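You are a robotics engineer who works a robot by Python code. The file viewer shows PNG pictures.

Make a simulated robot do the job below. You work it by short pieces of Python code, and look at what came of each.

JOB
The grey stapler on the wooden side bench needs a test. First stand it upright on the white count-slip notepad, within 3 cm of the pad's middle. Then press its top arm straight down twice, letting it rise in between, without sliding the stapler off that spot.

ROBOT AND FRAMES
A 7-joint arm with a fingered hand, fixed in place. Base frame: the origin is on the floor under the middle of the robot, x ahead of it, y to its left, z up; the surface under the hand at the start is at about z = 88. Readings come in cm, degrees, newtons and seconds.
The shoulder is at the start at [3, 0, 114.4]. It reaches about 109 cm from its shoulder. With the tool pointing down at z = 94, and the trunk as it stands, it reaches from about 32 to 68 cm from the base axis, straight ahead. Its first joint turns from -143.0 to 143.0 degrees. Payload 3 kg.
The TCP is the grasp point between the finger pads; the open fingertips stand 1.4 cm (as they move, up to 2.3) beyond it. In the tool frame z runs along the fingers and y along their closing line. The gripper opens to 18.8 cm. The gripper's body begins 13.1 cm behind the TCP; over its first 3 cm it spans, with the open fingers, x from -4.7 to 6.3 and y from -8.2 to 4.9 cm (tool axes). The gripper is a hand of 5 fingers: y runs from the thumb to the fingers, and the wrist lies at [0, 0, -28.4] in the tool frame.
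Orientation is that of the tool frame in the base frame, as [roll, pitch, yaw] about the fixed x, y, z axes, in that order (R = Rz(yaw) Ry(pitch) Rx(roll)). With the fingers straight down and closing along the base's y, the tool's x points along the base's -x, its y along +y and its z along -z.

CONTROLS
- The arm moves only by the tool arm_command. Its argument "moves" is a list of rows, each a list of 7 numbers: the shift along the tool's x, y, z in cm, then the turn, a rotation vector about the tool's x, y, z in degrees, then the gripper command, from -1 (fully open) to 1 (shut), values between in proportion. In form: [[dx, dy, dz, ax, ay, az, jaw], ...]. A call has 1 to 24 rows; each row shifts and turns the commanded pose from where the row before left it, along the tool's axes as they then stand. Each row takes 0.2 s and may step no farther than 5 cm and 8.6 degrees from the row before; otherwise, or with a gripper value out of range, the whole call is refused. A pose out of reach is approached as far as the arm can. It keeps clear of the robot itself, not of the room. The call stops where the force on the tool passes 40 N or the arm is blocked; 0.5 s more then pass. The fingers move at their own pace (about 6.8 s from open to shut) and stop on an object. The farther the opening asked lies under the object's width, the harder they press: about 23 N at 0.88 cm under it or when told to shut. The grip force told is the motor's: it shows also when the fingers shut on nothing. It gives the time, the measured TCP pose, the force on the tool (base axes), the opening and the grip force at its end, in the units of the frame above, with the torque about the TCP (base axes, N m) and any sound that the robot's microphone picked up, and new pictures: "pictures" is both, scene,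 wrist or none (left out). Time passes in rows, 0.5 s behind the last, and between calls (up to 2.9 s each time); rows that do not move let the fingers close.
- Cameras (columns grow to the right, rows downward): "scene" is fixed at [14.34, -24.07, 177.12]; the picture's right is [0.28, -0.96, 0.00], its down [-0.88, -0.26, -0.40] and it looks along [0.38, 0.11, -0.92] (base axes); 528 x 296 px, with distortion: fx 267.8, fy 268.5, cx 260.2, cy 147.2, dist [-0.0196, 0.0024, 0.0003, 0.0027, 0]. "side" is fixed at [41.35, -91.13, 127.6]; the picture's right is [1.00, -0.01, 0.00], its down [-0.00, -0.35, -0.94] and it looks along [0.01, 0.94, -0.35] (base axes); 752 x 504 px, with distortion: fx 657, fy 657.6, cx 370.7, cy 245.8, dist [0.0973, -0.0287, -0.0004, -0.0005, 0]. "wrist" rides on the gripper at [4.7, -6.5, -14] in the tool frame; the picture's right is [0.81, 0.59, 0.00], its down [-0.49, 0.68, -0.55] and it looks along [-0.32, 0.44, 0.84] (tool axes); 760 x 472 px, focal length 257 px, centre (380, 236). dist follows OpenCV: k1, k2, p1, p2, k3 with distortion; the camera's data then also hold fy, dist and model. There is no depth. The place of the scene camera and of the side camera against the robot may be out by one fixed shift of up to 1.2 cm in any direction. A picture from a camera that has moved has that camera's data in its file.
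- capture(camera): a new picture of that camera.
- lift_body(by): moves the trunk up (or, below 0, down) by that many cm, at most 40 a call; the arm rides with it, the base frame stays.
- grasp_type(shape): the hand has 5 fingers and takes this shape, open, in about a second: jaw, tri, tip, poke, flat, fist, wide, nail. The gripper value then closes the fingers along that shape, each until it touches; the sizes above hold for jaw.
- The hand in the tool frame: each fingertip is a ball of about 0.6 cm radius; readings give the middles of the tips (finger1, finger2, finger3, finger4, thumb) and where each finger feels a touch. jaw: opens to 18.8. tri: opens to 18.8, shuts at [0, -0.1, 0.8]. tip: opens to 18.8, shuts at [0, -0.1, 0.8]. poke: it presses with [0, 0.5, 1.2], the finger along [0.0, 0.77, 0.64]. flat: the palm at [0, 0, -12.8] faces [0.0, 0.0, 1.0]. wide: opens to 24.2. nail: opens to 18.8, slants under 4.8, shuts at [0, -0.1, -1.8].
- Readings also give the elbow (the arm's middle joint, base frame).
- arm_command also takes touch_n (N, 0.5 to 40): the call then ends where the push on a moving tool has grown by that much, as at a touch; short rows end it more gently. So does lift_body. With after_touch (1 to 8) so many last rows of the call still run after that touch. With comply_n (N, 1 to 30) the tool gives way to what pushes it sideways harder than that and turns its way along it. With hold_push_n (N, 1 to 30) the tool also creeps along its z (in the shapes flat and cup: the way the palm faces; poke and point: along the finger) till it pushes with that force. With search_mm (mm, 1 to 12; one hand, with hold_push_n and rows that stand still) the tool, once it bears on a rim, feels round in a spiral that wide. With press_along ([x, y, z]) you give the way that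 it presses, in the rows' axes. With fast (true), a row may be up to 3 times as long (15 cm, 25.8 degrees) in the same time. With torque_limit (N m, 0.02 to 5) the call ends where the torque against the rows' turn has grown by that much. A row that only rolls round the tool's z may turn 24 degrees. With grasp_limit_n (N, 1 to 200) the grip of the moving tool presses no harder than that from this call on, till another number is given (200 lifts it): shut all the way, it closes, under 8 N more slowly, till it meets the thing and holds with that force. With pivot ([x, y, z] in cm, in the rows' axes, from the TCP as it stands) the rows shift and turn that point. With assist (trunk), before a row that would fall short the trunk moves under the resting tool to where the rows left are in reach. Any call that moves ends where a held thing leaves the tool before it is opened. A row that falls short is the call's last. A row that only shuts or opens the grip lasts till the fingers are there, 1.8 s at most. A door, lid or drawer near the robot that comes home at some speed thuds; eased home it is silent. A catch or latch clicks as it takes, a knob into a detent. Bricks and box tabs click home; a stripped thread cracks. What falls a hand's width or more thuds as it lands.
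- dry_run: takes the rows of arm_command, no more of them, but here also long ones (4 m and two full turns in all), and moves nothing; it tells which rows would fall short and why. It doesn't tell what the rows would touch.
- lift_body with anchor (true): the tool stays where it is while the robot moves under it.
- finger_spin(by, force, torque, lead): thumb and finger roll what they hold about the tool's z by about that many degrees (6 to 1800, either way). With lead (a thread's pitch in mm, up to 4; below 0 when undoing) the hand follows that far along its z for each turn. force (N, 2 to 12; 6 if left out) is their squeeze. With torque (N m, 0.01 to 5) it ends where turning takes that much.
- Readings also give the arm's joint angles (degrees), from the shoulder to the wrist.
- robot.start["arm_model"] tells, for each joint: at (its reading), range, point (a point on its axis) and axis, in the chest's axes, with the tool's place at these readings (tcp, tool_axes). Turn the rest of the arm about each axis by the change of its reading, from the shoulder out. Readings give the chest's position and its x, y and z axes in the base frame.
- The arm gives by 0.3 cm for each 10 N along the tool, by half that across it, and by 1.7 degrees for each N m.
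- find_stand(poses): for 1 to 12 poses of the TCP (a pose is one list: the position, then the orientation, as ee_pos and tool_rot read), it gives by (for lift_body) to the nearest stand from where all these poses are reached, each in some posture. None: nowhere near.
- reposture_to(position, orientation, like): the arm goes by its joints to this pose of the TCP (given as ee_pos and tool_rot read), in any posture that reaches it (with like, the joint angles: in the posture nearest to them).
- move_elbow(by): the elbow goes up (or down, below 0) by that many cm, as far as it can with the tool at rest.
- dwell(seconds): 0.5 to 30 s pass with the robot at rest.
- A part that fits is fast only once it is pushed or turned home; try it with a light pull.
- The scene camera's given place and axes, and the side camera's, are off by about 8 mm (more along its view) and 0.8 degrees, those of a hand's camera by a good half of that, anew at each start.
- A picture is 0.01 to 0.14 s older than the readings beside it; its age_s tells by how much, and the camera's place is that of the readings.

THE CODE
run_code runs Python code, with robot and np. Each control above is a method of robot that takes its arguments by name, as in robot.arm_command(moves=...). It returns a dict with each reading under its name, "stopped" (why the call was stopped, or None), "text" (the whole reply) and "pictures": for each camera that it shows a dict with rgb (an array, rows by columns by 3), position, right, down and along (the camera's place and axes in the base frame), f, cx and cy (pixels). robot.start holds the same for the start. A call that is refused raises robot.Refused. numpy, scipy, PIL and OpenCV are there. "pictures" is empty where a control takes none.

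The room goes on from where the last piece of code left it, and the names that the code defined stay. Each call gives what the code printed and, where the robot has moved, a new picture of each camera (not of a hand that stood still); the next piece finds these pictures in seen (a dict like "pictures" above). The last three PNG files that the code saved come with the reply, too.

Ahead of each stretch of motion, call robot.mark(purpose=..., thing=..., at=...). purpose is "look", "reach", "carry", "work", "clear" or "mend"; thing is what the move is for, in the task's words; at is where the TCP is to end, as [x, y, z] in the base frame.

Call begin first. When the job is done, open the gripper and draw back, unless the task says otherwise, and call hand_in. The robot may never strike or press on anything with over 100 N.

Request:
begin()

```text
The code runs in /workdir/runs/start0.
time_s: 0.0
ee_pos: [60.3, 7.4, 119.12]
tool_rot: [179.9, 0.1, 179.8]
ft_force: [0.0, 0.6, 0.2]
torque: [-0.01, -0.01, 0.0]
grip_width: 18.8
finger_force: 0.1
shape: jaw
fingertips: [[9.56, -3.09, 0.9], [5.93, 8.06, 0.76], [-5.83, 8.05, 0.78], [-9.52, -3.13, 0.75], [0.0, -10.0, 0.83]]
joint angles: [6.7, 19.3, -8.5, 3.0, 9.4, 36.2, -79.2]
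elbow: [40.35, 3.73, 150.65]
trunk travel left (down, up): [-25.2, 23.8]
chest position: [-0.02, -0.1, 122.93]
chest axes: [[1.0, -0.0004, 0.0], [0.0004, 1.0, 0.0], [0.0, 0.0, 1.0]]
at 0 s; pictures: scene, wrist, side
```

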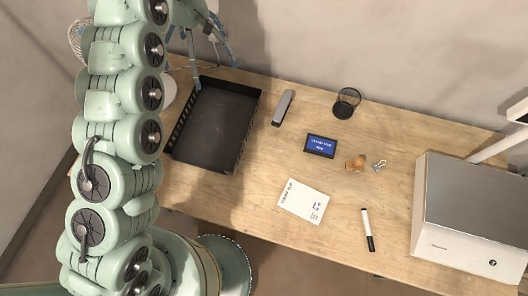

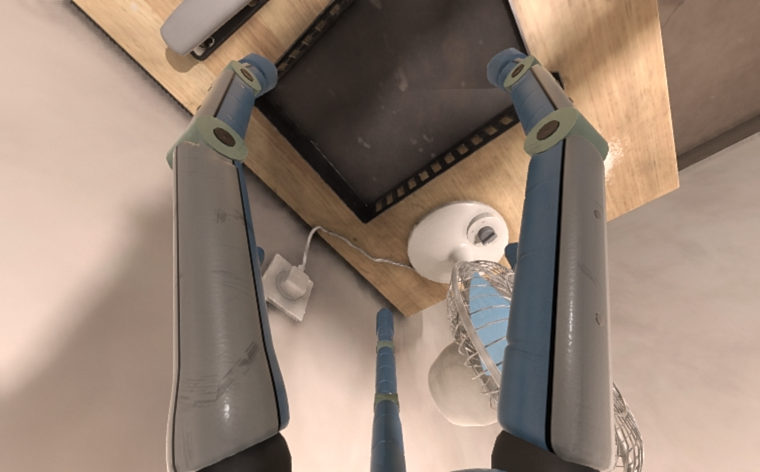

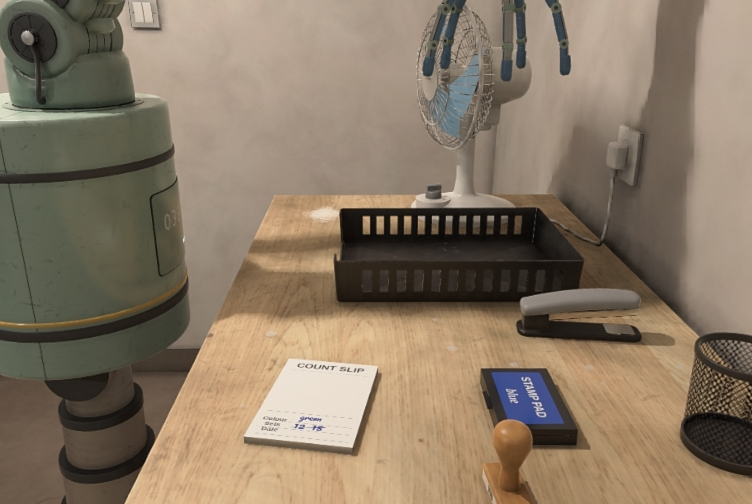

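```python
import cv2, json
from PIL import Image
from scipy.spatial.transform import Rotation as Rot
S=robot.start
print(S.keys())
for k,v in S['pictures'].items():
    print(k,{a:b for a,b in v.items() if a!='rgb'})
print(S['arm_model'])
def crop(pic,box,sc,name):
    im=pic['rgb'][box[1]:box[3],box[0]:box[2]]
    im=cv2.resize(np.ascontiguousarray(im),None,fx=sc,fy=sc,interpolation=cv2.INTER_CUBIC)
    Image.fromarray(im).save(name)
P=S['pictures']
crop(P['side'],(500,270,680,360),6,'a.png')
crop(P['scene'],(255,75,355,235),6,'b.png')
crop(P['wrist'],(140,0,300,100),6,'c.png')
```

```text
dict_keys(['stopped', 'text', 'time_s', 'ee_pos', 'tool_rot', 'ft_force', 'torque', 'grip_width', 'finger_force', 'shape', 'fingertips', 'joint angles', 'elbow', 'trunk travel left (down, up)', 'chest position', 'chest axes', 'pictures', 'arm_model'])
scene {'position': array([ 14.34, -24.07, 177.12]), 'right': array([ 0.2822, -0.9594,  0.    ]), 'down': array([-0.8809, -0.2591, -0.396 ]), 'along': array([ 0.3799,  0.1118, -0.9182]), 'f': 267.8, 'cx': 260.2, 'cy': 147.2, 'fy': 268.5, 'dist': array([-0.0196,  0.0024,  0.0003,  0.0027,  0.    ]), 'model': 'radial', 'age_s': 0.118}
wrist {'position': array([ 55.61,   0.94, 133.1 ]), 'right': array([-0.8081,  0.5891,  0.001 ]), 'down': array([0.4944, 0.6774, 0.5448]), 'along': array([ 0.3202,  0.4407, -0.8386]), 'f': 257.0, 'cx': 380.0, 'cy': 236.0, 'age_s': 0.108}
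side {'position': array([ 41.35, -91.13, 127.6 ]), 'right': array([ 0.9999, -0.0118,  0.    ]), 'down': array([-0.0041, -0.3461, -0.9382]), 'along': array([ 0.011 ,  0.9381, -0.3461]), 'f': 657.0, 'cx': 370.7, 'cy': 245.8, 'fy': 657.6, 'dist': array([ 0.0973, -0.0287, -0.0004, -0.0005,  0.    ]), 'model': 'radial', 'age_s': 0.133}
{'at': [6.71, 19.26, -8.47, 3.05, 9.44, 36.23, -79.18], 'range': [[-141.0, 141.0], [-24.0, 37.0], [-36.0, 36.0], [-17.0, 37.0], [-164.0, 164.0], [-39.0, 39.0], [-172.0, 172.0]], 'point': [[3.0, 0.0, -8.5], [8.74, -0.68, 10.46], [18.97, -0.98, 16.89], [40.21, 3.6, 27.56], [45.85, 4.67, 29.5], [60.28, 7.42, 24.58], [60.28, 7.42, 18.58]], 'axis': [[0.0, 0.0, -1.0], [0.3505, 2.9795, 0.0], [1.0588, -0.1245, -1.6922], [-0.5322, 3.9155, -0.6212], [0.9307, 0.1773, 0.3199], [-0.5614, 2.947, 0.0004], [-0.0003, 0.0001, -1.0]], 'slides': [False, False, False, False, False, False, False], 'tcp': [60.28, 7.43, -3.8], 'tool_axes': [[-1.0, 0.0005, 0.0003], [0.0005, 1.0, 0.0001], [-0.0003, 0.0001, -1.0]]}
at 0 s; pictures: a.png, b.png, c.png
```

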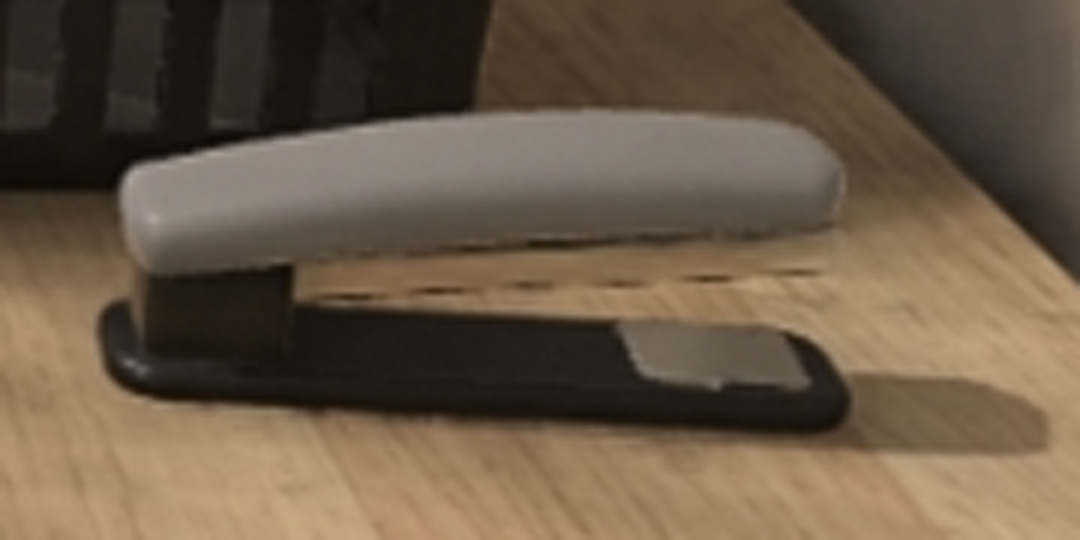

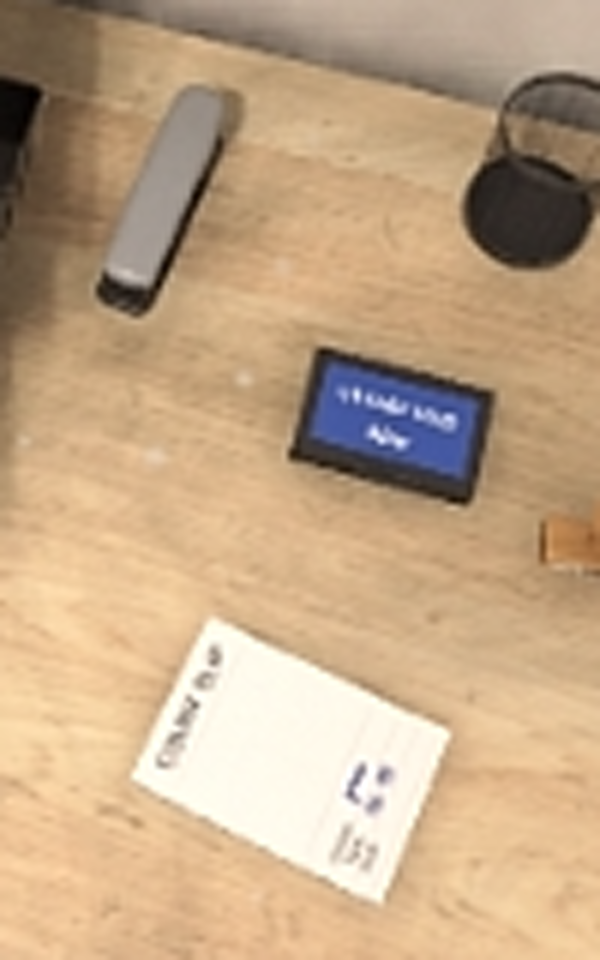

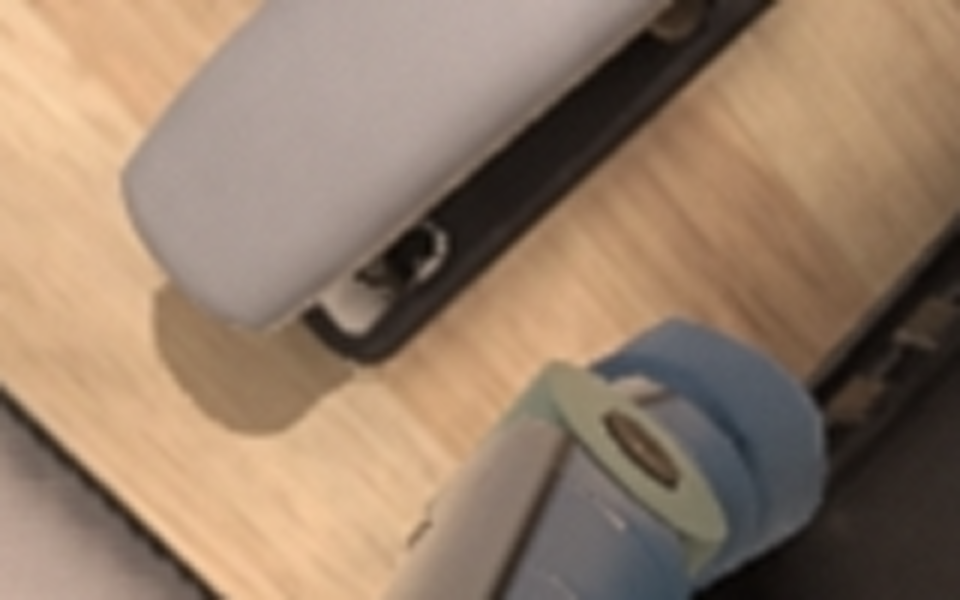

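```python
def ray(pic,u,v):
    K=np.array([[pic['f'],0,pic['cx']],[0,pic.get('fy',pic['f']),pic['cy']],[0,0,1.]])
    d=np.array(pic.get('dist',np.zeros(5)),float)
    x,y=cv2.undistortPoints(np.array([[[u,v]]],float),K,d)[0,0]
    r=np.array(pic['right'])*x+np.array(pic['down'])*y+np.array(pic['along'])
    return np.array(pic['position'],float),r/np.linalg.norm(r)
def onz(pic,u,v,z):
    o,r=ray(pic,u,v); return o+r*(z-o[2])/r[2]
def proj(pic,p):
    p=np.atleast_2d(np.array(p,float))-np.array(pic['position'])
    c=np.stack([p@pic['right'],p@pic['down'],p@pic['along']],1)
    K=np.array([[pic['f'],0,pic['cx']],[0,pic.get('fy',pic['f']),pic['cy']],[0,0,1.]])
    d=np.array(pic.get('dist',np.zeros(5)),float)
    return cv2.projectPoints(c,np.zeros(3),np.zeros(3),K,d)[0][:,0]
def tri(*obs):
    A=np.zeros((3,3));b=np.zeros(3);rs=[]
    for pic,u,v in obs:
        o,r=ray(pic,u,v);M=np.eye(3)-np.outer(r,r);A+=M;b+=M@o;rs.append((o,M))
    p=np.linalg.solve(A,b)
    return p,[round(float(np.linalg.norm(M@(p-o))),2) for o,M in rs]
def uc(box,sc,x,y): return (box[0]+(x+.5)/sc-.5, box[1]+(y+.5)/sc-.5)
np.set_printoptions(precision=2,suppress=True)
crop(P['side'],(230,345,400,470),6,'a.png')
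crop(P['side'],(400,0,600,100),5,'b.png')
crop(P['scene'],(150,0,290,190),5,'c.png')
```

```text
at 0 s; pictures: a.png, b.png, c.png
```

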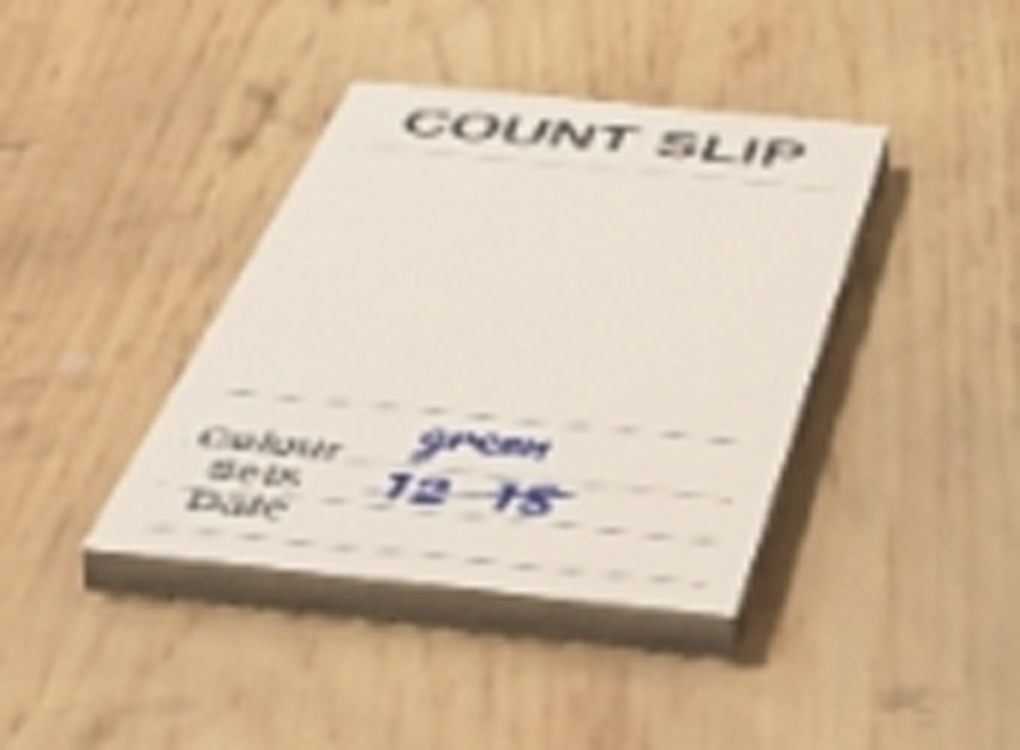

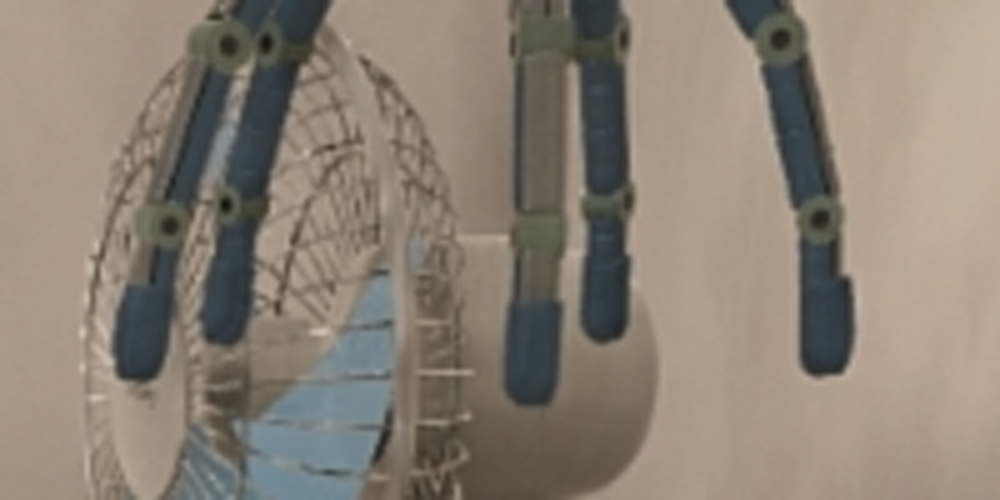

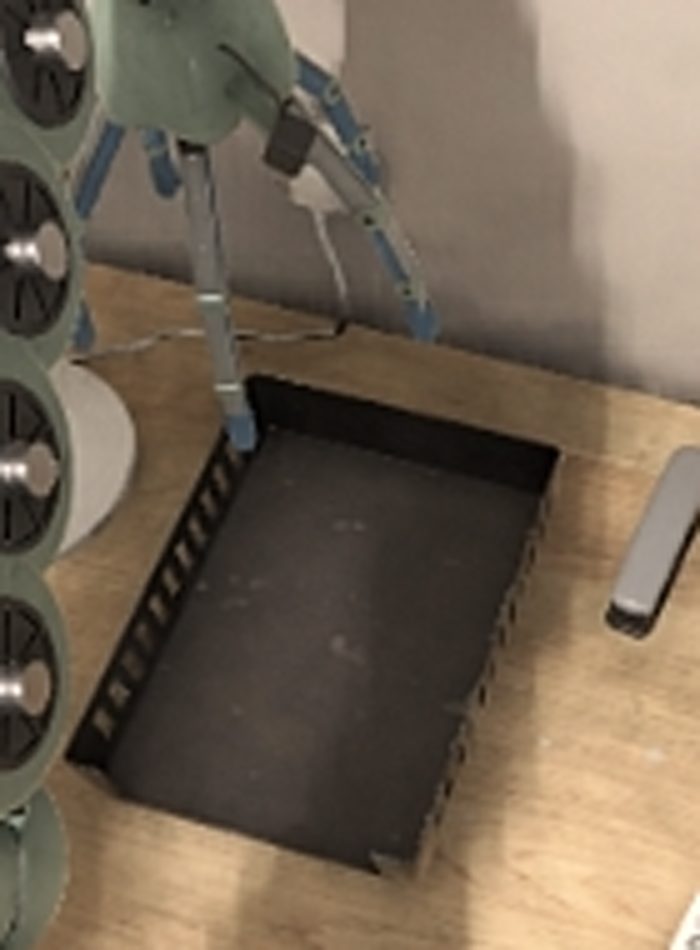

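```python
sd,sc,wr=P['side'],P['scene'],P['wrist']
def RT(r): return Rot.from_euler('xyz',r['tool_rot'],degrees=True).as_matrix(),np.array(r['ee_pos'],float)
R0,p0=RT(S)
tips=np.array(S['fingertips'])@R0.T+p0
print(tips)
print('side proj',proj(sd,tips))
print('side obs',[uc((400,0),5,*q) for q in [(140,358),(226,325),(604,320),(827,354),(531,383)]])
print('scene proj',proj(sc,tips))
print('scene obs',[uc((150,0),5,*q) for q in [(424,326),(243,436)]])
padS=[uc((230,345),6,*q) for q in [(353,82),(889,128),(738,617),(83,547)]]
padC=[uc((255,75),6,*q) for q in [(213,617),(451,735),(382,904),(132,775)]]
pc=[]
for a,b in zip(padS,padC):
    p,e=tri((sd,*a),(sc,*b));pc.append(p);print(p,e,onz(sd,*a,89),onz(sc,*b,89))
pc=np.array(pc);print(pc.mean(0),np.linalg.norm(pc-np.roll(pc,1,0),axis=1))
print('tray corner far-right top',tri((sd,585,260),(sc,*uc((150,0),5,558,450))))
print('tray corner near-right top',tri((sd,335,260),(sc,*uc((150,0),5,420,858))))
print('stapler top front',tri((sd,*uc((500,270),6,825,150)),(sc,*uc((255,75),6,203,90)),(wr,*uc((140,0),6,175,260))))
print('stapler top back',tri((sd,*uc((500,270),6,135,190)),(sc,*uc((255,75),6,127,275))))
for q in [(135,398),(835,435)]: print(onz(sd,*uc((500,270),6,*q),88))
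for q in [(97,300),(145,318),(225,140)]: print(onz(sc,*uc((255,75),6,*q),88))
for q in [(372,368),(775,0)]: print(onz(wr,*uc((140,0),6,*q),88))
```

```text
[[ 50.73   4.34 118.2 ]
 [ 54.4   15.48 118.36]
 [ 66.16  15.43 118.36]
 [ 69.81   4.24 118.38]
 [ 60.27  -2.6  118.27]]
side proj [[429.46  72.82]
 [446.25  64.28]
 [522.02  63.6 ]
 [566.58  70.15]
 [507.78  77.06]]
side obs [(427.6, 71.2), (444.8, 64.6), (520.4, 63.599999999999994), (565.0, 70.4), (505.8, 76.2)]
scene proj [[196.51  86.68]
 [164.03  66.49]
 [181.08  35.79]
 [221.12  34.63]
 [232.66  64.88]]
scene obs [(234.4, 64.8), (198.2, 86.8)]
[ 37.23 -27.41  92.97] [4.37, 4.37] [ 32.62 -23.93  89.  ] [ 42.92 -26.3   89.  ]
[ 40.39 -39.04  96.05] [2.31, 2.31] [ 42.92 -25.8   89.  ] [ 40.06 -40.54  89.  ]
[ 35.45 -38.56  86.52] [4.88, 4.88] [ 40.28 -40.19  89.  ] [ 30.09 -38.69  89.  ]
[ 30.93 -25.49  81.36] [3.78, 3.78] [ 29.93 -38.25  89.  ] [ 32.95 -24.19  89.  ]
[ 36.   -32.62  89.23] [13.35 12.44 10.75 14.76]
tray corner far-right top (array([71.15, -7.81, 94.55]), [0.26, 0.26])
tray corner near-right top (array([37.65, -8.27, 95.07]), [0.17, 0.17])
stapler top front (array([ 74.88, -16.95,  93.43]), [0.27, 0.53, 0.39])
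stapler top back (array([ 61.11, -16.17,  92.42]), [0.09, 0.09])
[ 61.36 -16.9   88.  ]
[ 75.24 -18.45  88.  ]
[ 61.2  -14.42  88.  ]
[ 60.82 -17.63  88.  ]
[ 74.97 -19.3   88.  ]
[ 75.89 -15.07  88.  ]
[ 62.85 -13.78  88.  ]
at 0 s; pictures: none, as the robot has not moved
```

```python
padC=[padC[3],padC[0],padC[1],padC[2]]
pc=np.array([tri((sd,*a),(sc,*b))[0] for a,b in zip(padS,padC)]);print(pc,pc.mean(0))
print('bench far edge side',onz(sd,553,195,88),onz(sd,*uc((500,270),6,790,0),88),onz(sd,*uc((500,270),6,1079,285),88))
print('bench far edge wrist',onz(wr,407,316,88),onz(wr,*uc((140,0),6,0,385),88),onz(wr,72,0,88))
print('bench far edge scene',onz(sc,*uc((255,75),6,70,0),88),onz(sc,*uc((255,75),6,490,108),88))
crop(P['side'],(590,110,660,200),8,'a.png')
crop(P['wrist'],(250,240,330,330),8,'b.png')
print('pen cup',onz(sc,*uc((255,75),6,528,212),88.3))
print('stamp pad',onz(sc,*uc((255,75),6,395,422),89.5),'stamp',tri((sd,512,438),(sc,361,159)))
for z in (92.5,):
  for x in (66,67,68,69):
    print(x,robot.find_stand(poses=[[x,-16.2,z,180,0,174],[x,-16.2,z+12,180,0,174],[36.5,-32.2,z+1,180,0,79.4],[36.5,-32.2,z+12,180,0,79.4],[35.5,-37.6,92,180,0,79.4]]))
```

```text
[[ 32.78 -24.22  89.21]
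 [ 42.87 -26.28  89.27]
 [ 40.15 -40.49  89.17]
 [ 30.03 -38.64  89.3 ]] [ 36.46 -32.41  89.24]
bench far edge side [82.76 47.71 88.  ] [83.29  4.96 88.  ] [ 83.21 -11.57  88.  ]
bench far edge wrist [81.85 49.04 88.  ] [ 83.49 -20.19  88.  ] [ 83.7  -28.92  88.  ]
bench far edge scene [83.01 -6.43 88.  ] [ 82.38 -35.54  88.  ]
pen cup [ 74.96 -39.22  88.3 ]
stamp pad [ 57.52 -33.8   89.5 ] stamp (array([ 53.33, -46.92,  95.05]), [0.23, 0.23])
66 {'stopped': None, 'text': 'by: None', 'by': None, 'pictures': {}}
67 {'stopped': None, 'text': 'by: None', 'by': None, 'pictures': {}}
68 {'stopped': None, 'text': 'by: None', 'by': None, 'pictures': {}}
69 {'stopped': None, 'text': 'by: None', 'by': None, 'pictures': {}}
at 0 s; pictures: scene, wrist, side, a.png, b.png
```

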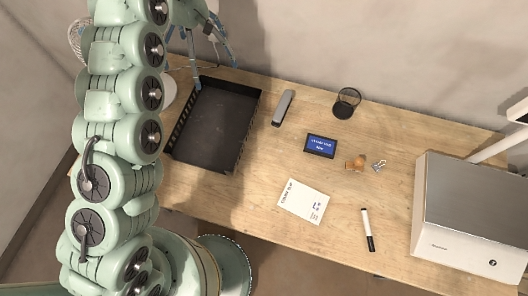

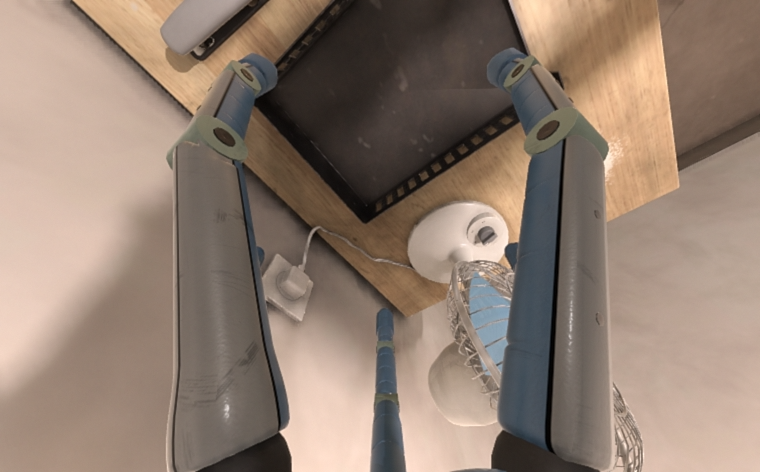

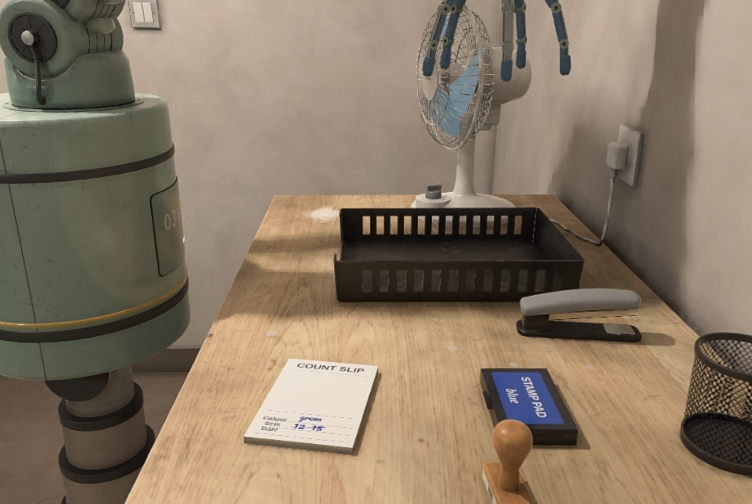

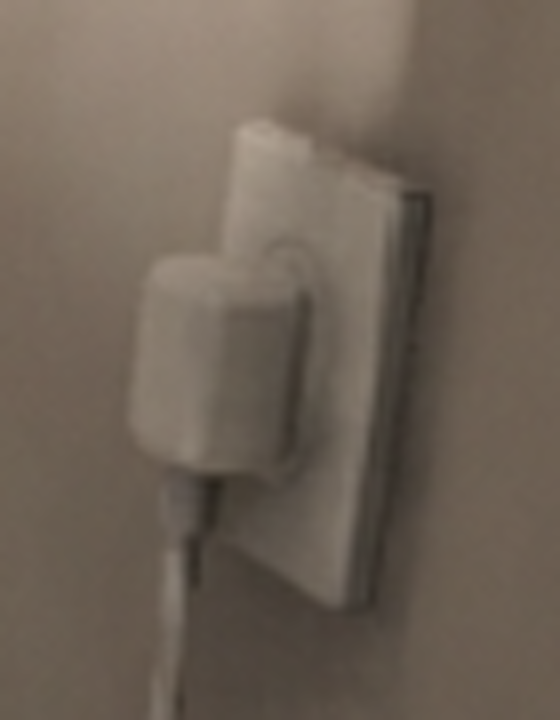

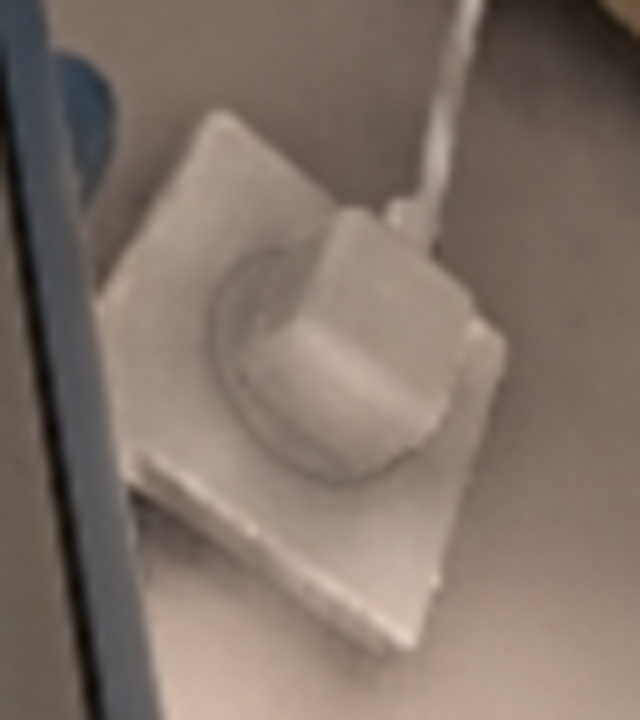

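```python
print('socket corners',tri((sd,*uc((590,110),8,240,125)),(wr,*uc((250,240),8,412,648))),tri((sd,*uc((590,110),8,337,607)),(wr,*uc((250,240),8,218,110))))
for pose in [[68,-16.2,92.5,180,0,174],[66,-16.2,92.5,180,0,174],[68,-16.2,104,180,0,174],[36.5,-32.2,93.5,180,0,79.4],[36.5,-32.2,104,180,0,79.4],[35.5,-37.6,92,180,0,79.4],[36.5,-32.2,93.5,180,0,170]]:
    print(pose,robot.find_stand(poses=[pose])['by'])
AM=S['arm_model']
from scipy.optimize import least_squares
def fk(q,chest):
    Rm=np.eye(3);t=np.zeros(3);pts=[]
    for i in range(7):
        a=np.array(AM['axis'][i],float);pt=np.array(AM['point'][i],float)
        Ri=Rot.from_rotvec(a*np.radians(q[i]-AM['at'][i])).as_matrix()
        pts.append(Rm@pt+t+chest)
        t=t+Rm@(pt-Ri@pt);Rm=Rm@Ri
    return Rm@np.array(AM['tcp'])+t+chest,Rm@np.array(AM['tool_axes']).T,np.array(pts)
rg=np.array(AM['range'])
def ik(p,Rt,dz=0,q0=None):
    chest=np.array(S['chest position'])+[0,0,dz]
    q0=np.array(AM['at']) if q0 is None else q0
    def f(q):
        pp,RR,_=fk(q,chest)
        return np.r_[pp-p,Rot.from_matrix(RR@Rt.T).as_rotvec()*57.3*.5,(q-q0)*1e-3]
    s=least_squares(f,q0,bounds=(rg[:,0],rg[:,1]))
    return s.x,np.linalg.norm(s.fun[:6])
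def RY(yaw,pitch=0,roll=180): return Rot.from_euler('xyz',[roll,pitch,yaw],degrees=True).as_matrix()
for dz in (0,-5,-10,-15,-20,5,10):
    print(dz,[(np.round(ik(np.array(p),RY(y),dz)[1],2)) for p,y in [([68,-16.2,92.5],174),([68,-16.2,104],174),([36.5,-32.2,93.5],79.4),([36.5,-32.2,104],79.4),([35.5,-37.6,92],79.4)]],ik(np.array([68,-16.2,92.5]),RY(174),dz)[0])
```

```text
socket corners (array([ 83.91,  19.49, 107.84]), [0.21, 0.21]) (array([84.  , 11.33, 99.76]), [0.17, 0.17])
[68, -16.2, 92.5, 180, 0, 174] None
[66, -16.2, 92.5, 180, 0, 174] 0.0
[68, -16.2, 104, 180, 0, 174] None
[36.5, -32.2, 93.5, 180, 0, 79.4] 0.0
[36.5, -32.2, 104, 180, 0, 79.4] 0.0
[35.5, -37.6, 92, 180, 0, 79.4] 0.0
[36.5, -32.2, 93.5, 180, 0, 170] 0.0
0 [np.float64(4.01), np.float64(3.06), np.float64(0.0), np.float64(0.0), np.float64(0.0)] [ 16.81  33.05  -1.47  -5.97  -0.47  33.09 -98.03]
-5 [np.float64(3.4), np.float64(3.14), np.float64(0.0), np.float64(0.0), np.float64(0.0)] [ 16.79  31.44  -1.46  -5.97  -0.23  34.96 -97.96]
-10 [np.float64(3.09), np.float64(3.57), np.float64(0.0), np.float64(0.0), np.float64(0.0)] [ 16.78  29.82  -1.43  -5.97   0.02  36.71 -97.89]
-15 [np.float64(3.09), np.float64(4.37), np.float64(0.0), np.float64(0.0), np.float64(0.0)] [ 16.78  28.2   -1.4   -5.97   0.29  38.32 -97.83]
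-20 [np.float64(3.4), np.float64(5.52), np.float64(0.0), np.float64(0.0), np.float64(0.0)] [ 16.79  26.19  -1.37  -5.11   0.62  39.   -97.77]
5 [np.float64(4.94), np.float64(3.28), np.float64(0.0), np.float64(0.0), np.float64(0.0)] [ 16.84  34.65  -1.47  -5.97  -0.69  31.11 -98.1 ]
10 [np.float64(6.18), np.float64(3.8), np.float64(0.0), np.float64(0.0), np.float64(0.0)] [ 16.88  36.23  -1.47  -5.97  -0.9   29.06 -98.18]
at 0 s; pictures: scene, wrist, side
```

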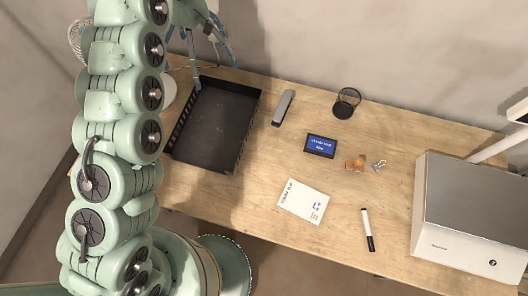

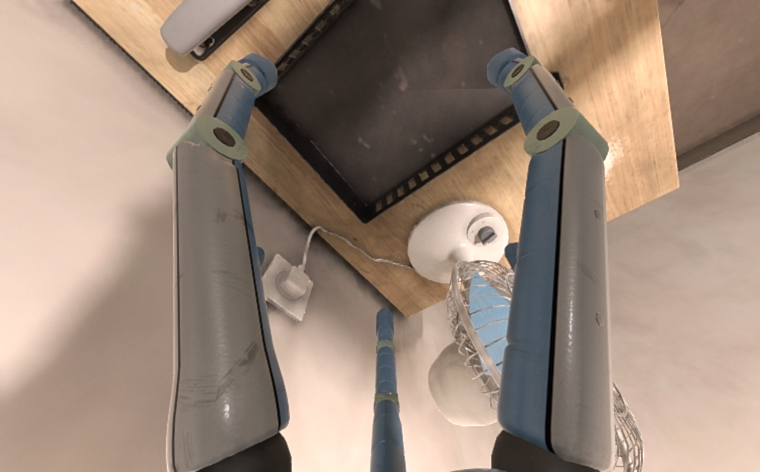

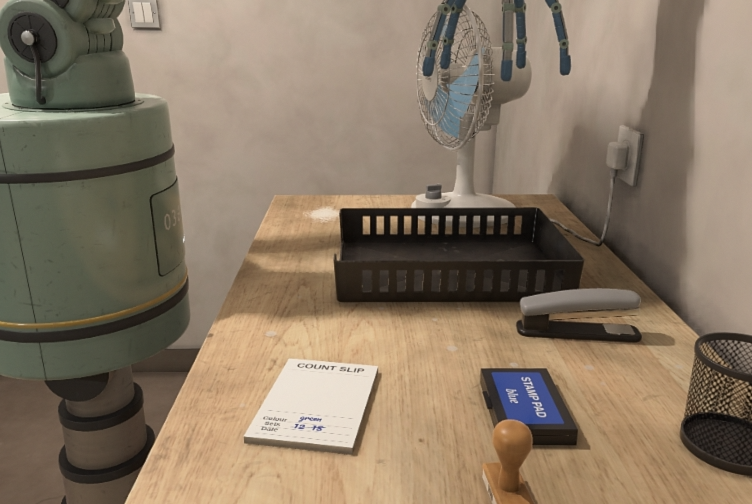

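```python
from scipy.spatial.transform import Slerp
from scipy.interpolate import CubicSpline
def Rgrip(head,lean):
    # head: direction hinge->nose (deg); tool x points to the hinge; tool z leans toward the nose
    h=np.array([np.cos(np.radians(head)),np.sin(np.radians(head)),0]);l=np.radians(lean)
    z=h*np.sin(l)+np.array([0,0,-np.cos(l)]);y=np.array([-h[1],h[0],0]);return np.stack([np.cross(y,z),y,z],1)
def eul(R): return list(Rot.from_matrix(R).as_euler('xyz',degrees=True))
def rows_from(R,p,poses,g):
    rows=[];gs=np.broadcast_to(g,(len(poses),))
    for (R2,p2),gg in zip(poses,gs):
        rows.append([float(x) for x in np.r_[R.T@(p2-p),Rot.from_matrix(R.T@R2).as_rotvec(degrees=True),gg]]);R,p=R2,p2
    return rows
def ease(n):
    t=np.arange(1,n+1)/n; return t*t*(3-2*t)
def bez(ctrl,s):
    c=[np.array(x,float) for x in ctrl]
    while len(c)>1: c=[a*(1-s)+b*s for a,b in zip(c[:-1],c[1:])]
    return c[0]
def path(R1,R2,ctrl,n):
    sl=Slerp([0,1],Rot.from_matrix([R1,R2]))
    return [(sl(s).as_matrix(),bez(ctrl,s)) for s in ease(n)]
for lean in (6,8,10,12):
    Rg=Rgrip(-6,lean);pg=np.array([68,-16.2,92.3]);pp=pg-Rg[:,2]*9
    Rp=Rgrip(-100.6,lean)
    print(lean,robot.find_stand(poses=[list(pg)+eul(Rg),list(pp)+eul(Rg),list(pg+[0,0,5])+eul(Rg),[36.5,-32.2,93.5]+eul(Rp)])['by'])
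    print(robot.dry_run(moves=rows_from(R0,p0,[(Rg,pp),(Rg,pg),(Rg,pg+[0,0,5]),(Rp,np.array([36.5,-32.2,102])),(Rp,np.array([36.5,-32.2,93.3]))],0.2))['text'])
```

```text
6 0.0
every row is in reach
fingertips at the last pose, as now bent (base frame): [[35.2, -22.5, 91.6], [45.6, -28.1, 92.0], [43.4, -39.6, 93.2], [31.8, -41.1, 93.6], [26.7, -30.6, 92.6]]
8 0.0
every row is in reach
fingertips at the last pose, as now bent (base frame): [[35.2, -22.6, 91.3], [45.5, -28.1, 91.8], [43.4, -39.6, 93.4], [31.8, -41.1, 94.0], [26.7, -30.6, 92.6]]
10 0.0
every row is in reach
fingertips at the last pose, as now bent (base frame): [[35.2, -22.7, 90.9], [45.5, -28.2, 91.6], [43.4, -39.6, 93.6], [31.8, -41.1, 94.3], [26.7, -30.6, 92.6]]
12 0.0
every row is in reach
fingertips at the last pose, as now bent (base frame): [[35.1, -22.8, 90.6], [45.5, -28.2, 91.4], [43.4, -39.6, 93.8], [31.8, -41.0, 94.6], [26.7, -30.6, 92.6]]
at 0 s; pictures: scene, wrist, side
```

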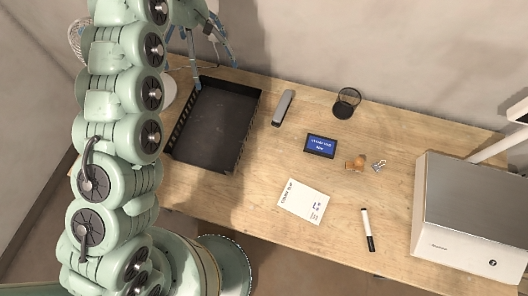

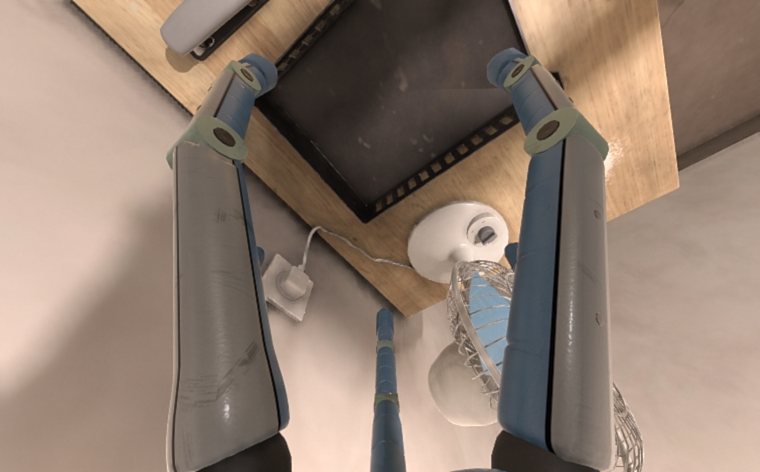

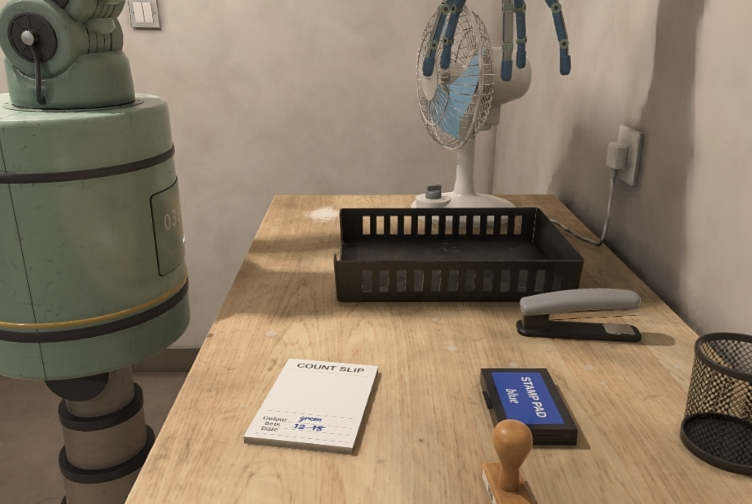

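```python
Rg=Rgrip(-6,8);pg=np.array([68,-16.2,92.3]);pp=pg-Rg[:,2]*8
robot.mark(purpose='reach',thing='grey stapler',at=[float(x) for x in pg])
r=robot.grasp_type(shape='tri');print(r['fingertips'])
R,p=RT(r)
poses=path(R,Rg,[p,np.array([63.5,-12,117]),pp-Rg[:,2]*8,pp],19)
r=robot.arm_command(moves=rows_from(R,p,poses,0.15));print(r['text']);print(pp,eul(Rg))
```

```text
[[13.74, -4.5, -1.78], [5.93, 8.06, 0.76], [-5.83, 8.05, 0.78], [-13.87, -4.48, -1.81], [0.0, -10.0, 0.83]]
time_s: 5.1
ee_pos: [66.84, -16.25, 100.21]
tool_rot: [-180.0, 7.5, 174.1]
ft_force: [-0.6, 0.5, -0.6]
torque: [0.04, 0.0, 0.02]
grip_width: 7.9
finger_force: 0.0
shape: tri
fingertips: [[13.5, -4.4, -1.52], [2.69, 3.77, 0.77], [-2.75, 3.68, 0.8], [-13.92, -4.48, -1.95], [0.08, -4.53, 0.78]]
joint angles: [19.5, 24.4, -3.3, 6.6, 2.9, 24.4, -97.8]
elbow: [43.84, -11.4, 138.81]
joints allow a turn about the tool's z of: [280.0, -80.0]
trunk travel left (down, up): [-25.2, 23.8]
chest position: [-0.03, -0.1, 122.93]
chest axes: [[1.0, 0.0, 0.0001], [0.0, 1.0, 0.0], [-0.0001, 0.0, 1.0]]
[ 66.89 -16.08 100.22] [np.float64(180.0), np.float64(7.999999999999998), np.float64(174.00000000000003)]
at 5 s; pictures: scene, wrist, side
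```

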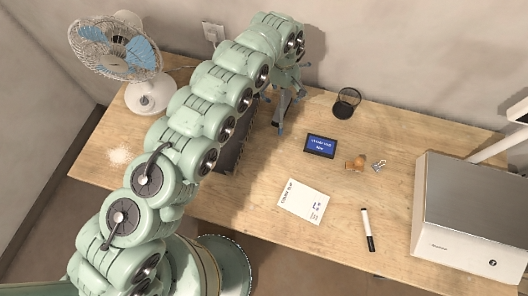

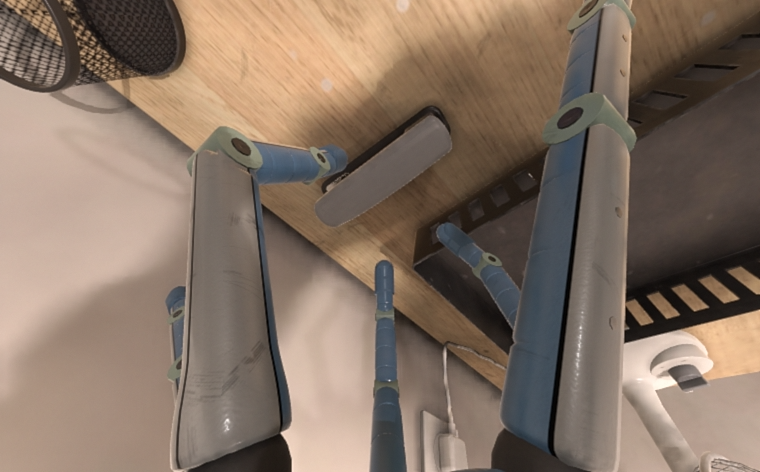

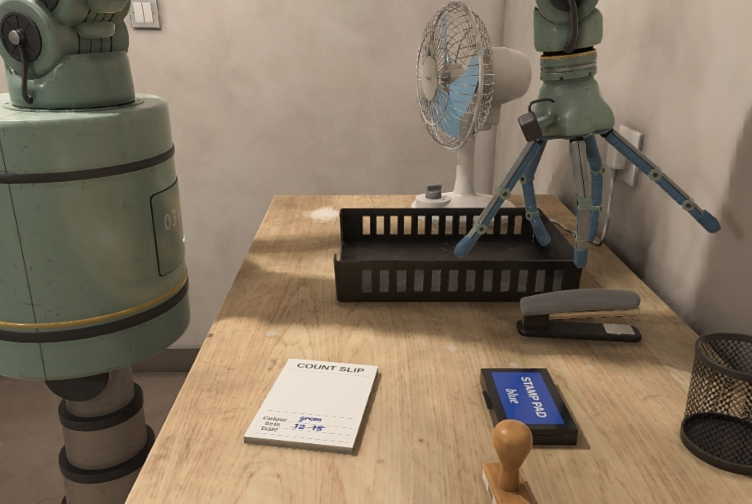

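```python
r1=r;P1=dict(seen);w1,s1=P1['wrist'],P1['side']
R,p=RT(r1);tips=np.array(r1['fingertips'])@R.T+p
print(tips);print(proj(w1,tips));print(proj(s1,tips))
crop(w1,(300,90,480,290),5,'a.png')
crop(s1,(440,120,740,360),4,'b.png')
```

```text
[[ 52.88 -19.23  99.95]
 [ 64.67 -12.24  99.1 ]
 [ 70.03 -12.88  99.78]
 [ 79.85 -22.1  103.96]
 [ 66.4  -20.76  99.43]]
[[639.93 -65.2 ]
 [447.2  233.21]
 [381.24 268.52]
 [169.76 295.69]
 [336.62 156.05]]
[[461.78 254.38]
 [546.67 240.61]
 [591.68 237.04]
 [715.95 228.57]
 [581.82 263.01]]
at 5 s; pictures: a.png, b.png
```

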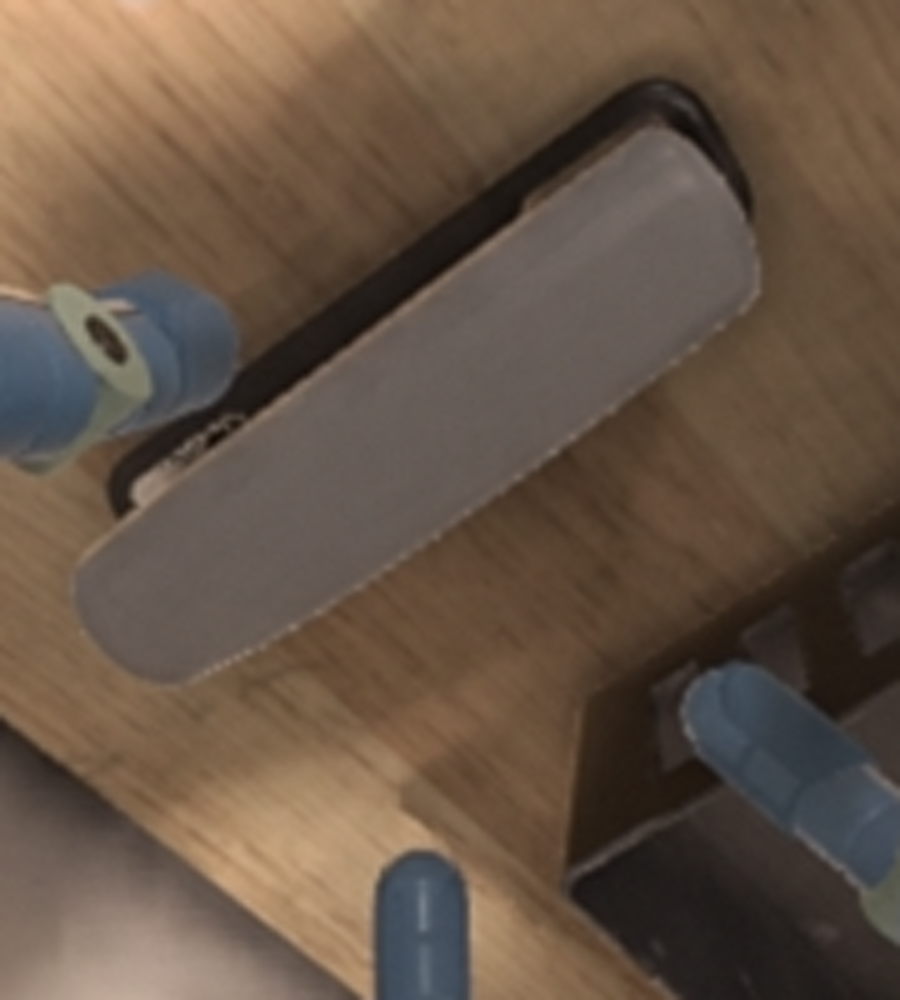

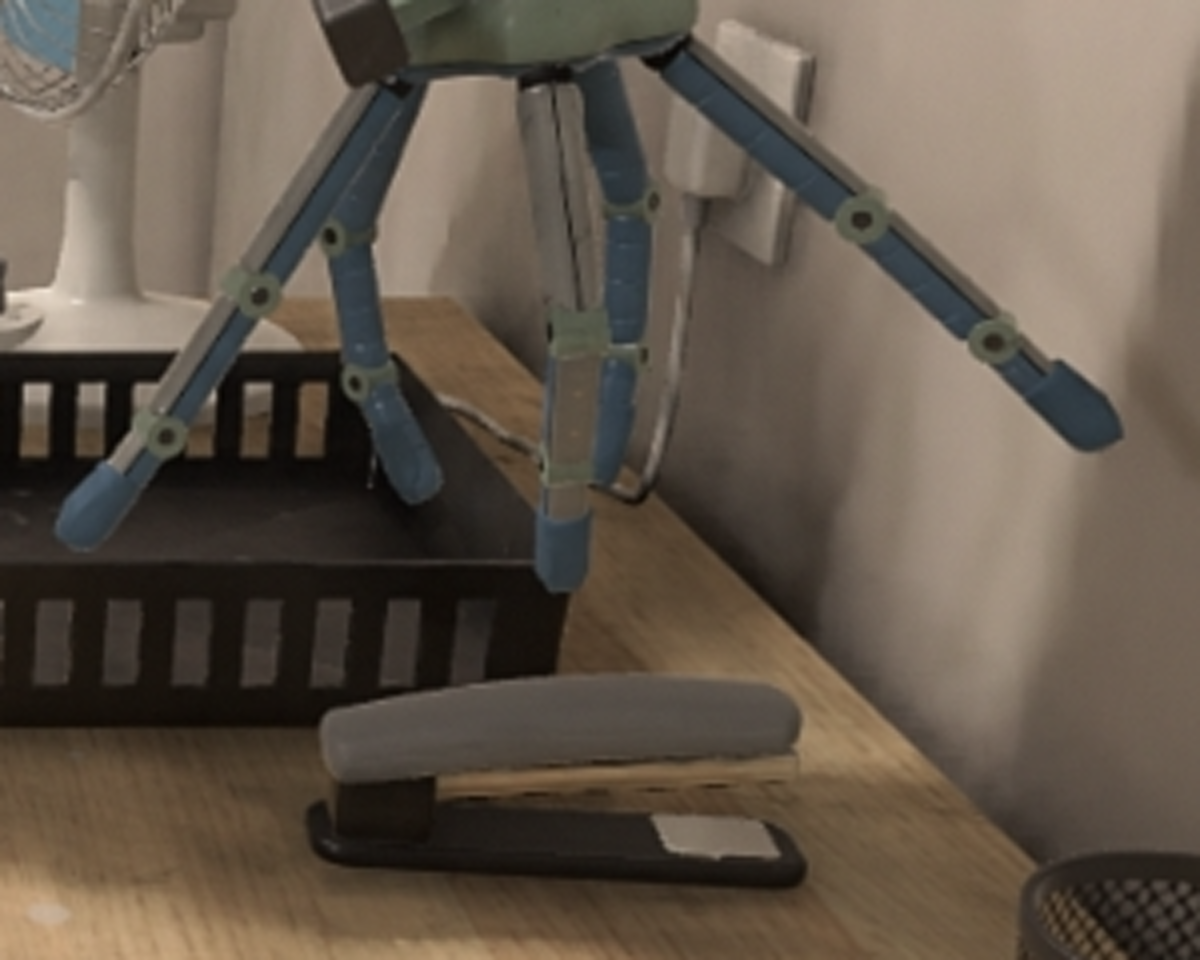

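```python
def blob(pic,u,v,rad=5):
    im=pic['rgb'].astype(float);u0,v0=int(round(u)),int(round(v))
    y0=max(v0-rad,0);w=im[y0:v0+rad+1,u0-rad:u0+rad+1];s=w[...,2]/w.sum(2);s=cv2.GaussianBlur(s,(0,0),.7);s=np.clip(s-(s.max()+np.median(s))/2,0,None)
    yy,xx=np.mgrid[y0:v0+rad+1,u0-rad:u0+rad+1];return float((s*xx).sum()/s.sum()),float((s*yy).sum()/s.sum())
W1=lambda x,y:uc((300,90),5,x,y);S1=lambda x,y:uc((440,120),4,x,y);C0=lambda x,y:uc((255,75),6,x,y);S0=lambda x,y:uc((500,270),6,x,y)
tips0=np.array(S['fingertips'])@R0.T+p0
known=[('side',sd,tips0[i],uc((400,0),5,*q)) for i,q in enumerate([(140,360),(226,326),(604,322),(827,356),(531,384)])]
known+=[('side',s1,tips[i],S1(*q)) for i,q in [(0,(80,526)),(1,(419,481)),(3,(1096,426)),(4,(562,568))]]
known+=[('scene',sc,tips0[3],uc((150,0),5,424,326)) if False else ('scene',sc,tips0[4],uc((150,0),5,424,326)),('scene',sc,tips0[0],uc((150,0),5,243,436))]
known+=[('wrist',w1,tips[i],W1(*q)) for i,q in [(1,(728,708)),(2,(421,892)),(4,(183,332))]]
feat=[[('side',sd,a),('scene',sc,b)] for a,b in zip(padS,padC)]
feat+=[[('scene',sc,blob(sc,*C0(243,378),3)),('wrist',w1,blob(w1,326,85,10))],
 [('scene',sc,blob(sc,*C0(153,455),3)),('side',sd,blob(sd,451,347,8))],
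 [('side',sd,(584.5,260.5)),('scene',sc,uc((150,0),5,559,449)),('wrist',w1,W1(566,881))],
 [('side',sd,(553,195)),('wrist',wr,(407,316))],
 [('side',sd,(274,195)),('wrist',wr,(679,187))],
 [('side',sd,uc((590,110),8,240,125)),('wrist',wr,uc((250,240),8,412,648))],
 [('side',sd,uc((590,110),8,337,607)),('wrist',wr,uc((250,240),8,218,110)),('wrist',w1,(424,410))]]
for f_ in feat: print(tri(*[(pic,*uv) for _,pic,uv in f_]))
print(onz(w1,326,85,88),onz(w1,403,5,88),onz(w1,295,52,88),onz(sc,*C0(243,378),88),onz(sc,*C0(283,265),88))
```

```text
(array([ 32.78, -24.22,  89.21]), [0.12, 0.12])
(array([ 42.87, -26.28,  89.27]), [0.04, 0.04])
(array([ 40.15, -40.49,  89.17]), [0.14, 0.14])
(array([ 30.03, -38.64,  89.3 ]), [0.01, 0.01])
(array([ 77.07, -26.47,  53.06]), [2.07, 2.07])
(array([ 51.92, -20.55,  88.32]), [0.07, 0.07])
(array([71.13, -7.83, 94.55]), [0.19, 0.15, 0.07])
(array([82.93, 50.02, 87.18]), [0.53, 0.53])
(array([21.69, 48.43, 88.16]), [0.14, 0.14])
(array([ 83.91,  19.49, 107.84]), [0.21, 0.21])
(array([84.03, 11.38, 99.53]), [0.33, 0.05, 0.3])
[ 67.64 -24.64  88.  ] [ 59.34 -24.13  88.  ] [ 67.78 -27.95  88.  ] [ 58.52 -24.45  88.  ] [ 66.92 -25.04  88.  ]
at 5 s; pictures: none, as the robot has not moved
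```

```python
feat[4]=[('scene',sc,blob(sc,*C0(243,378),3)),('wrist',w1,(403,4.5))]
feat.append([('scene',sc,C0(283,265)),('wrist',w1,blob(w1,326,85,10))])
flat=[4,5,7,8,11]
def fix(pic,x):
    M=np.stack([pic['right'],pic['down'],pic['along']],1);M2=M@Rot.from_rotvec(x[3:],degrees=True).as_matrix()
    q=dict(pic);q['position']=np.array(pic['position'])+M@x[:3];q['right'],q['down'],q['along']=M2.T;return q
idx={'side':0,'scene':6,'wrist':12}
def res(x):
    o=[]
    for n,pic,pt,uv in known: o+=list((proj(fix(pic,x[idx[n]:idx[n]+6]),pt)[0]-uv)/(3 if n=='wrist' else 1))
    for j,f_ in enumerate(feat):
        for n,pic,uv in f_: o+=list((proj(fix(pic,x[idx[n]:idx[n]+6]),x[19+3*j:22+3*j])[0]-uv)/.8)
        if j in flat: o.append((x[21+3*j]-x[18])/.1)
    o+=list(x[:18]/np.r_[[.6]*3,[.5]*3,[.6]*3,[.5]*3,[.3]*3,[.3]*3]);o.append((x[18]-88)/.4)
    return np.array(o)
x0=np.r_[np.zeros(18),88,np.concatenate([tri(*[(pic,*uv) for _,pic,uv in f_])[0] for f_ in feat])]
so=least_squares(res,x0,loss='soft_l1');X=so.x
print(X[:18].reshape(3,6),X[18],np.abs(so.fun).max());pts=X[19:].reshape(-1,3);print(pts)
PAD=pts[:4].mean(0);d=(pts[2]+pts[3]-pts[0]-pts[1]);PADH=np.degrees(np.arctan2(d[1],d[0]));print(PAD,PADH)
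def F(n,pic): return fix(pic,X[idx[n]:idx[n]+6])
fw,fs,fc,fw0=F('wrist',w1),F('side',sd),F('scene',sc),F('wrist',wr);ZT=X[18]
print('base near edge wrist',[onz(fw,*W1(*q),ZT+.2) for q in [(625,90),(430,235),(125,455)]])
print('base near edge side',[onz(fs,*S0(*q),ZT+.1) for q in [(170,398),(500,416),(810,433)]])
print('base far edge wrist0',[onz(fw0,*uc((140,0),6,*q),ZT+.1) for q in [(390,355),(775,0)]])
print('arm far edge',[onz(fw,*W1(*q[:2]),q[2]) for q in [(745,310,92.5),(490,495,93.8),(200,678,94)]])
print('arm near edge',[onz(fw,*W1(*q[:2]),q[2]) for q in [(635,132,91.3),(380,325,92.2),(90,560,93)]])
print('hinge block',tri((fw,*W1(524,205)),(fs,*S0(292,355))))
```

```text
[[ 0.48  0.77 -0.02  0.41 -0.16 -0.03]
 [-0.21  0.17 -0.24  0.26 -0.01 -0.43]
 [ 0.06  0.06 -0.39 -0.31 -0.44  0.6 ]] 87.88893399914873 2.0111263237156978
[[ 32.93 -24.12  88.85]
 [ 43.19 -26.11  88.92]
 [ 40.59 -40.43  88.81]
 [ 30.32 -38.65  88.92]
 [ 59.2  -24.13  87.88]
 [ 52.3  -20.18  87.91]
 [ 71.64  -7.32  94.26]
 [ 83.2   49.51  87.87]
 [ 21.65  49.8   87.9 ]
 [ 84.16  19.29 108.05]
 [ 84.23  11.09  99.87]
 [ 67.59 -24.75  87.89]]
[ 36.76 -32.33  88.88] -100.23006348998902
base near edge wrist [array([ 62.23, -17.46,  88.09]), array([ 66.59, -17.9 ,  88.09]), array([ 74.96, -18.85,  88.09])]
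base near edge side [array([ 62.23, -17.21,  87.99]), array([ 68.82, -17.97,  87.99]), array([ 74.85, -18.66,  87.99])]
base far edge wrist0 [array([ 75.3 , -15.28,  87.99]), array([ 62.74, -13.91,  87.99])]
arm far edge [array([ 62.33, -14.34,  92.5 ]), array([ 67.2 , -14.94,  93.8 ]), array([ 73.98, -15.62,  94.  ])]
arm near edge [array([ 62.17, -17.44,  91.3 ]), array([ 67.15, -18.02,  92.2 ]), array([ 74.29, -18.51,  93.  ])]
hinge block (array([ 64.66, -17.31,  89.04]), [0.01, 0.01])
at 5 s; pictures: none, as the robot has not moved
```

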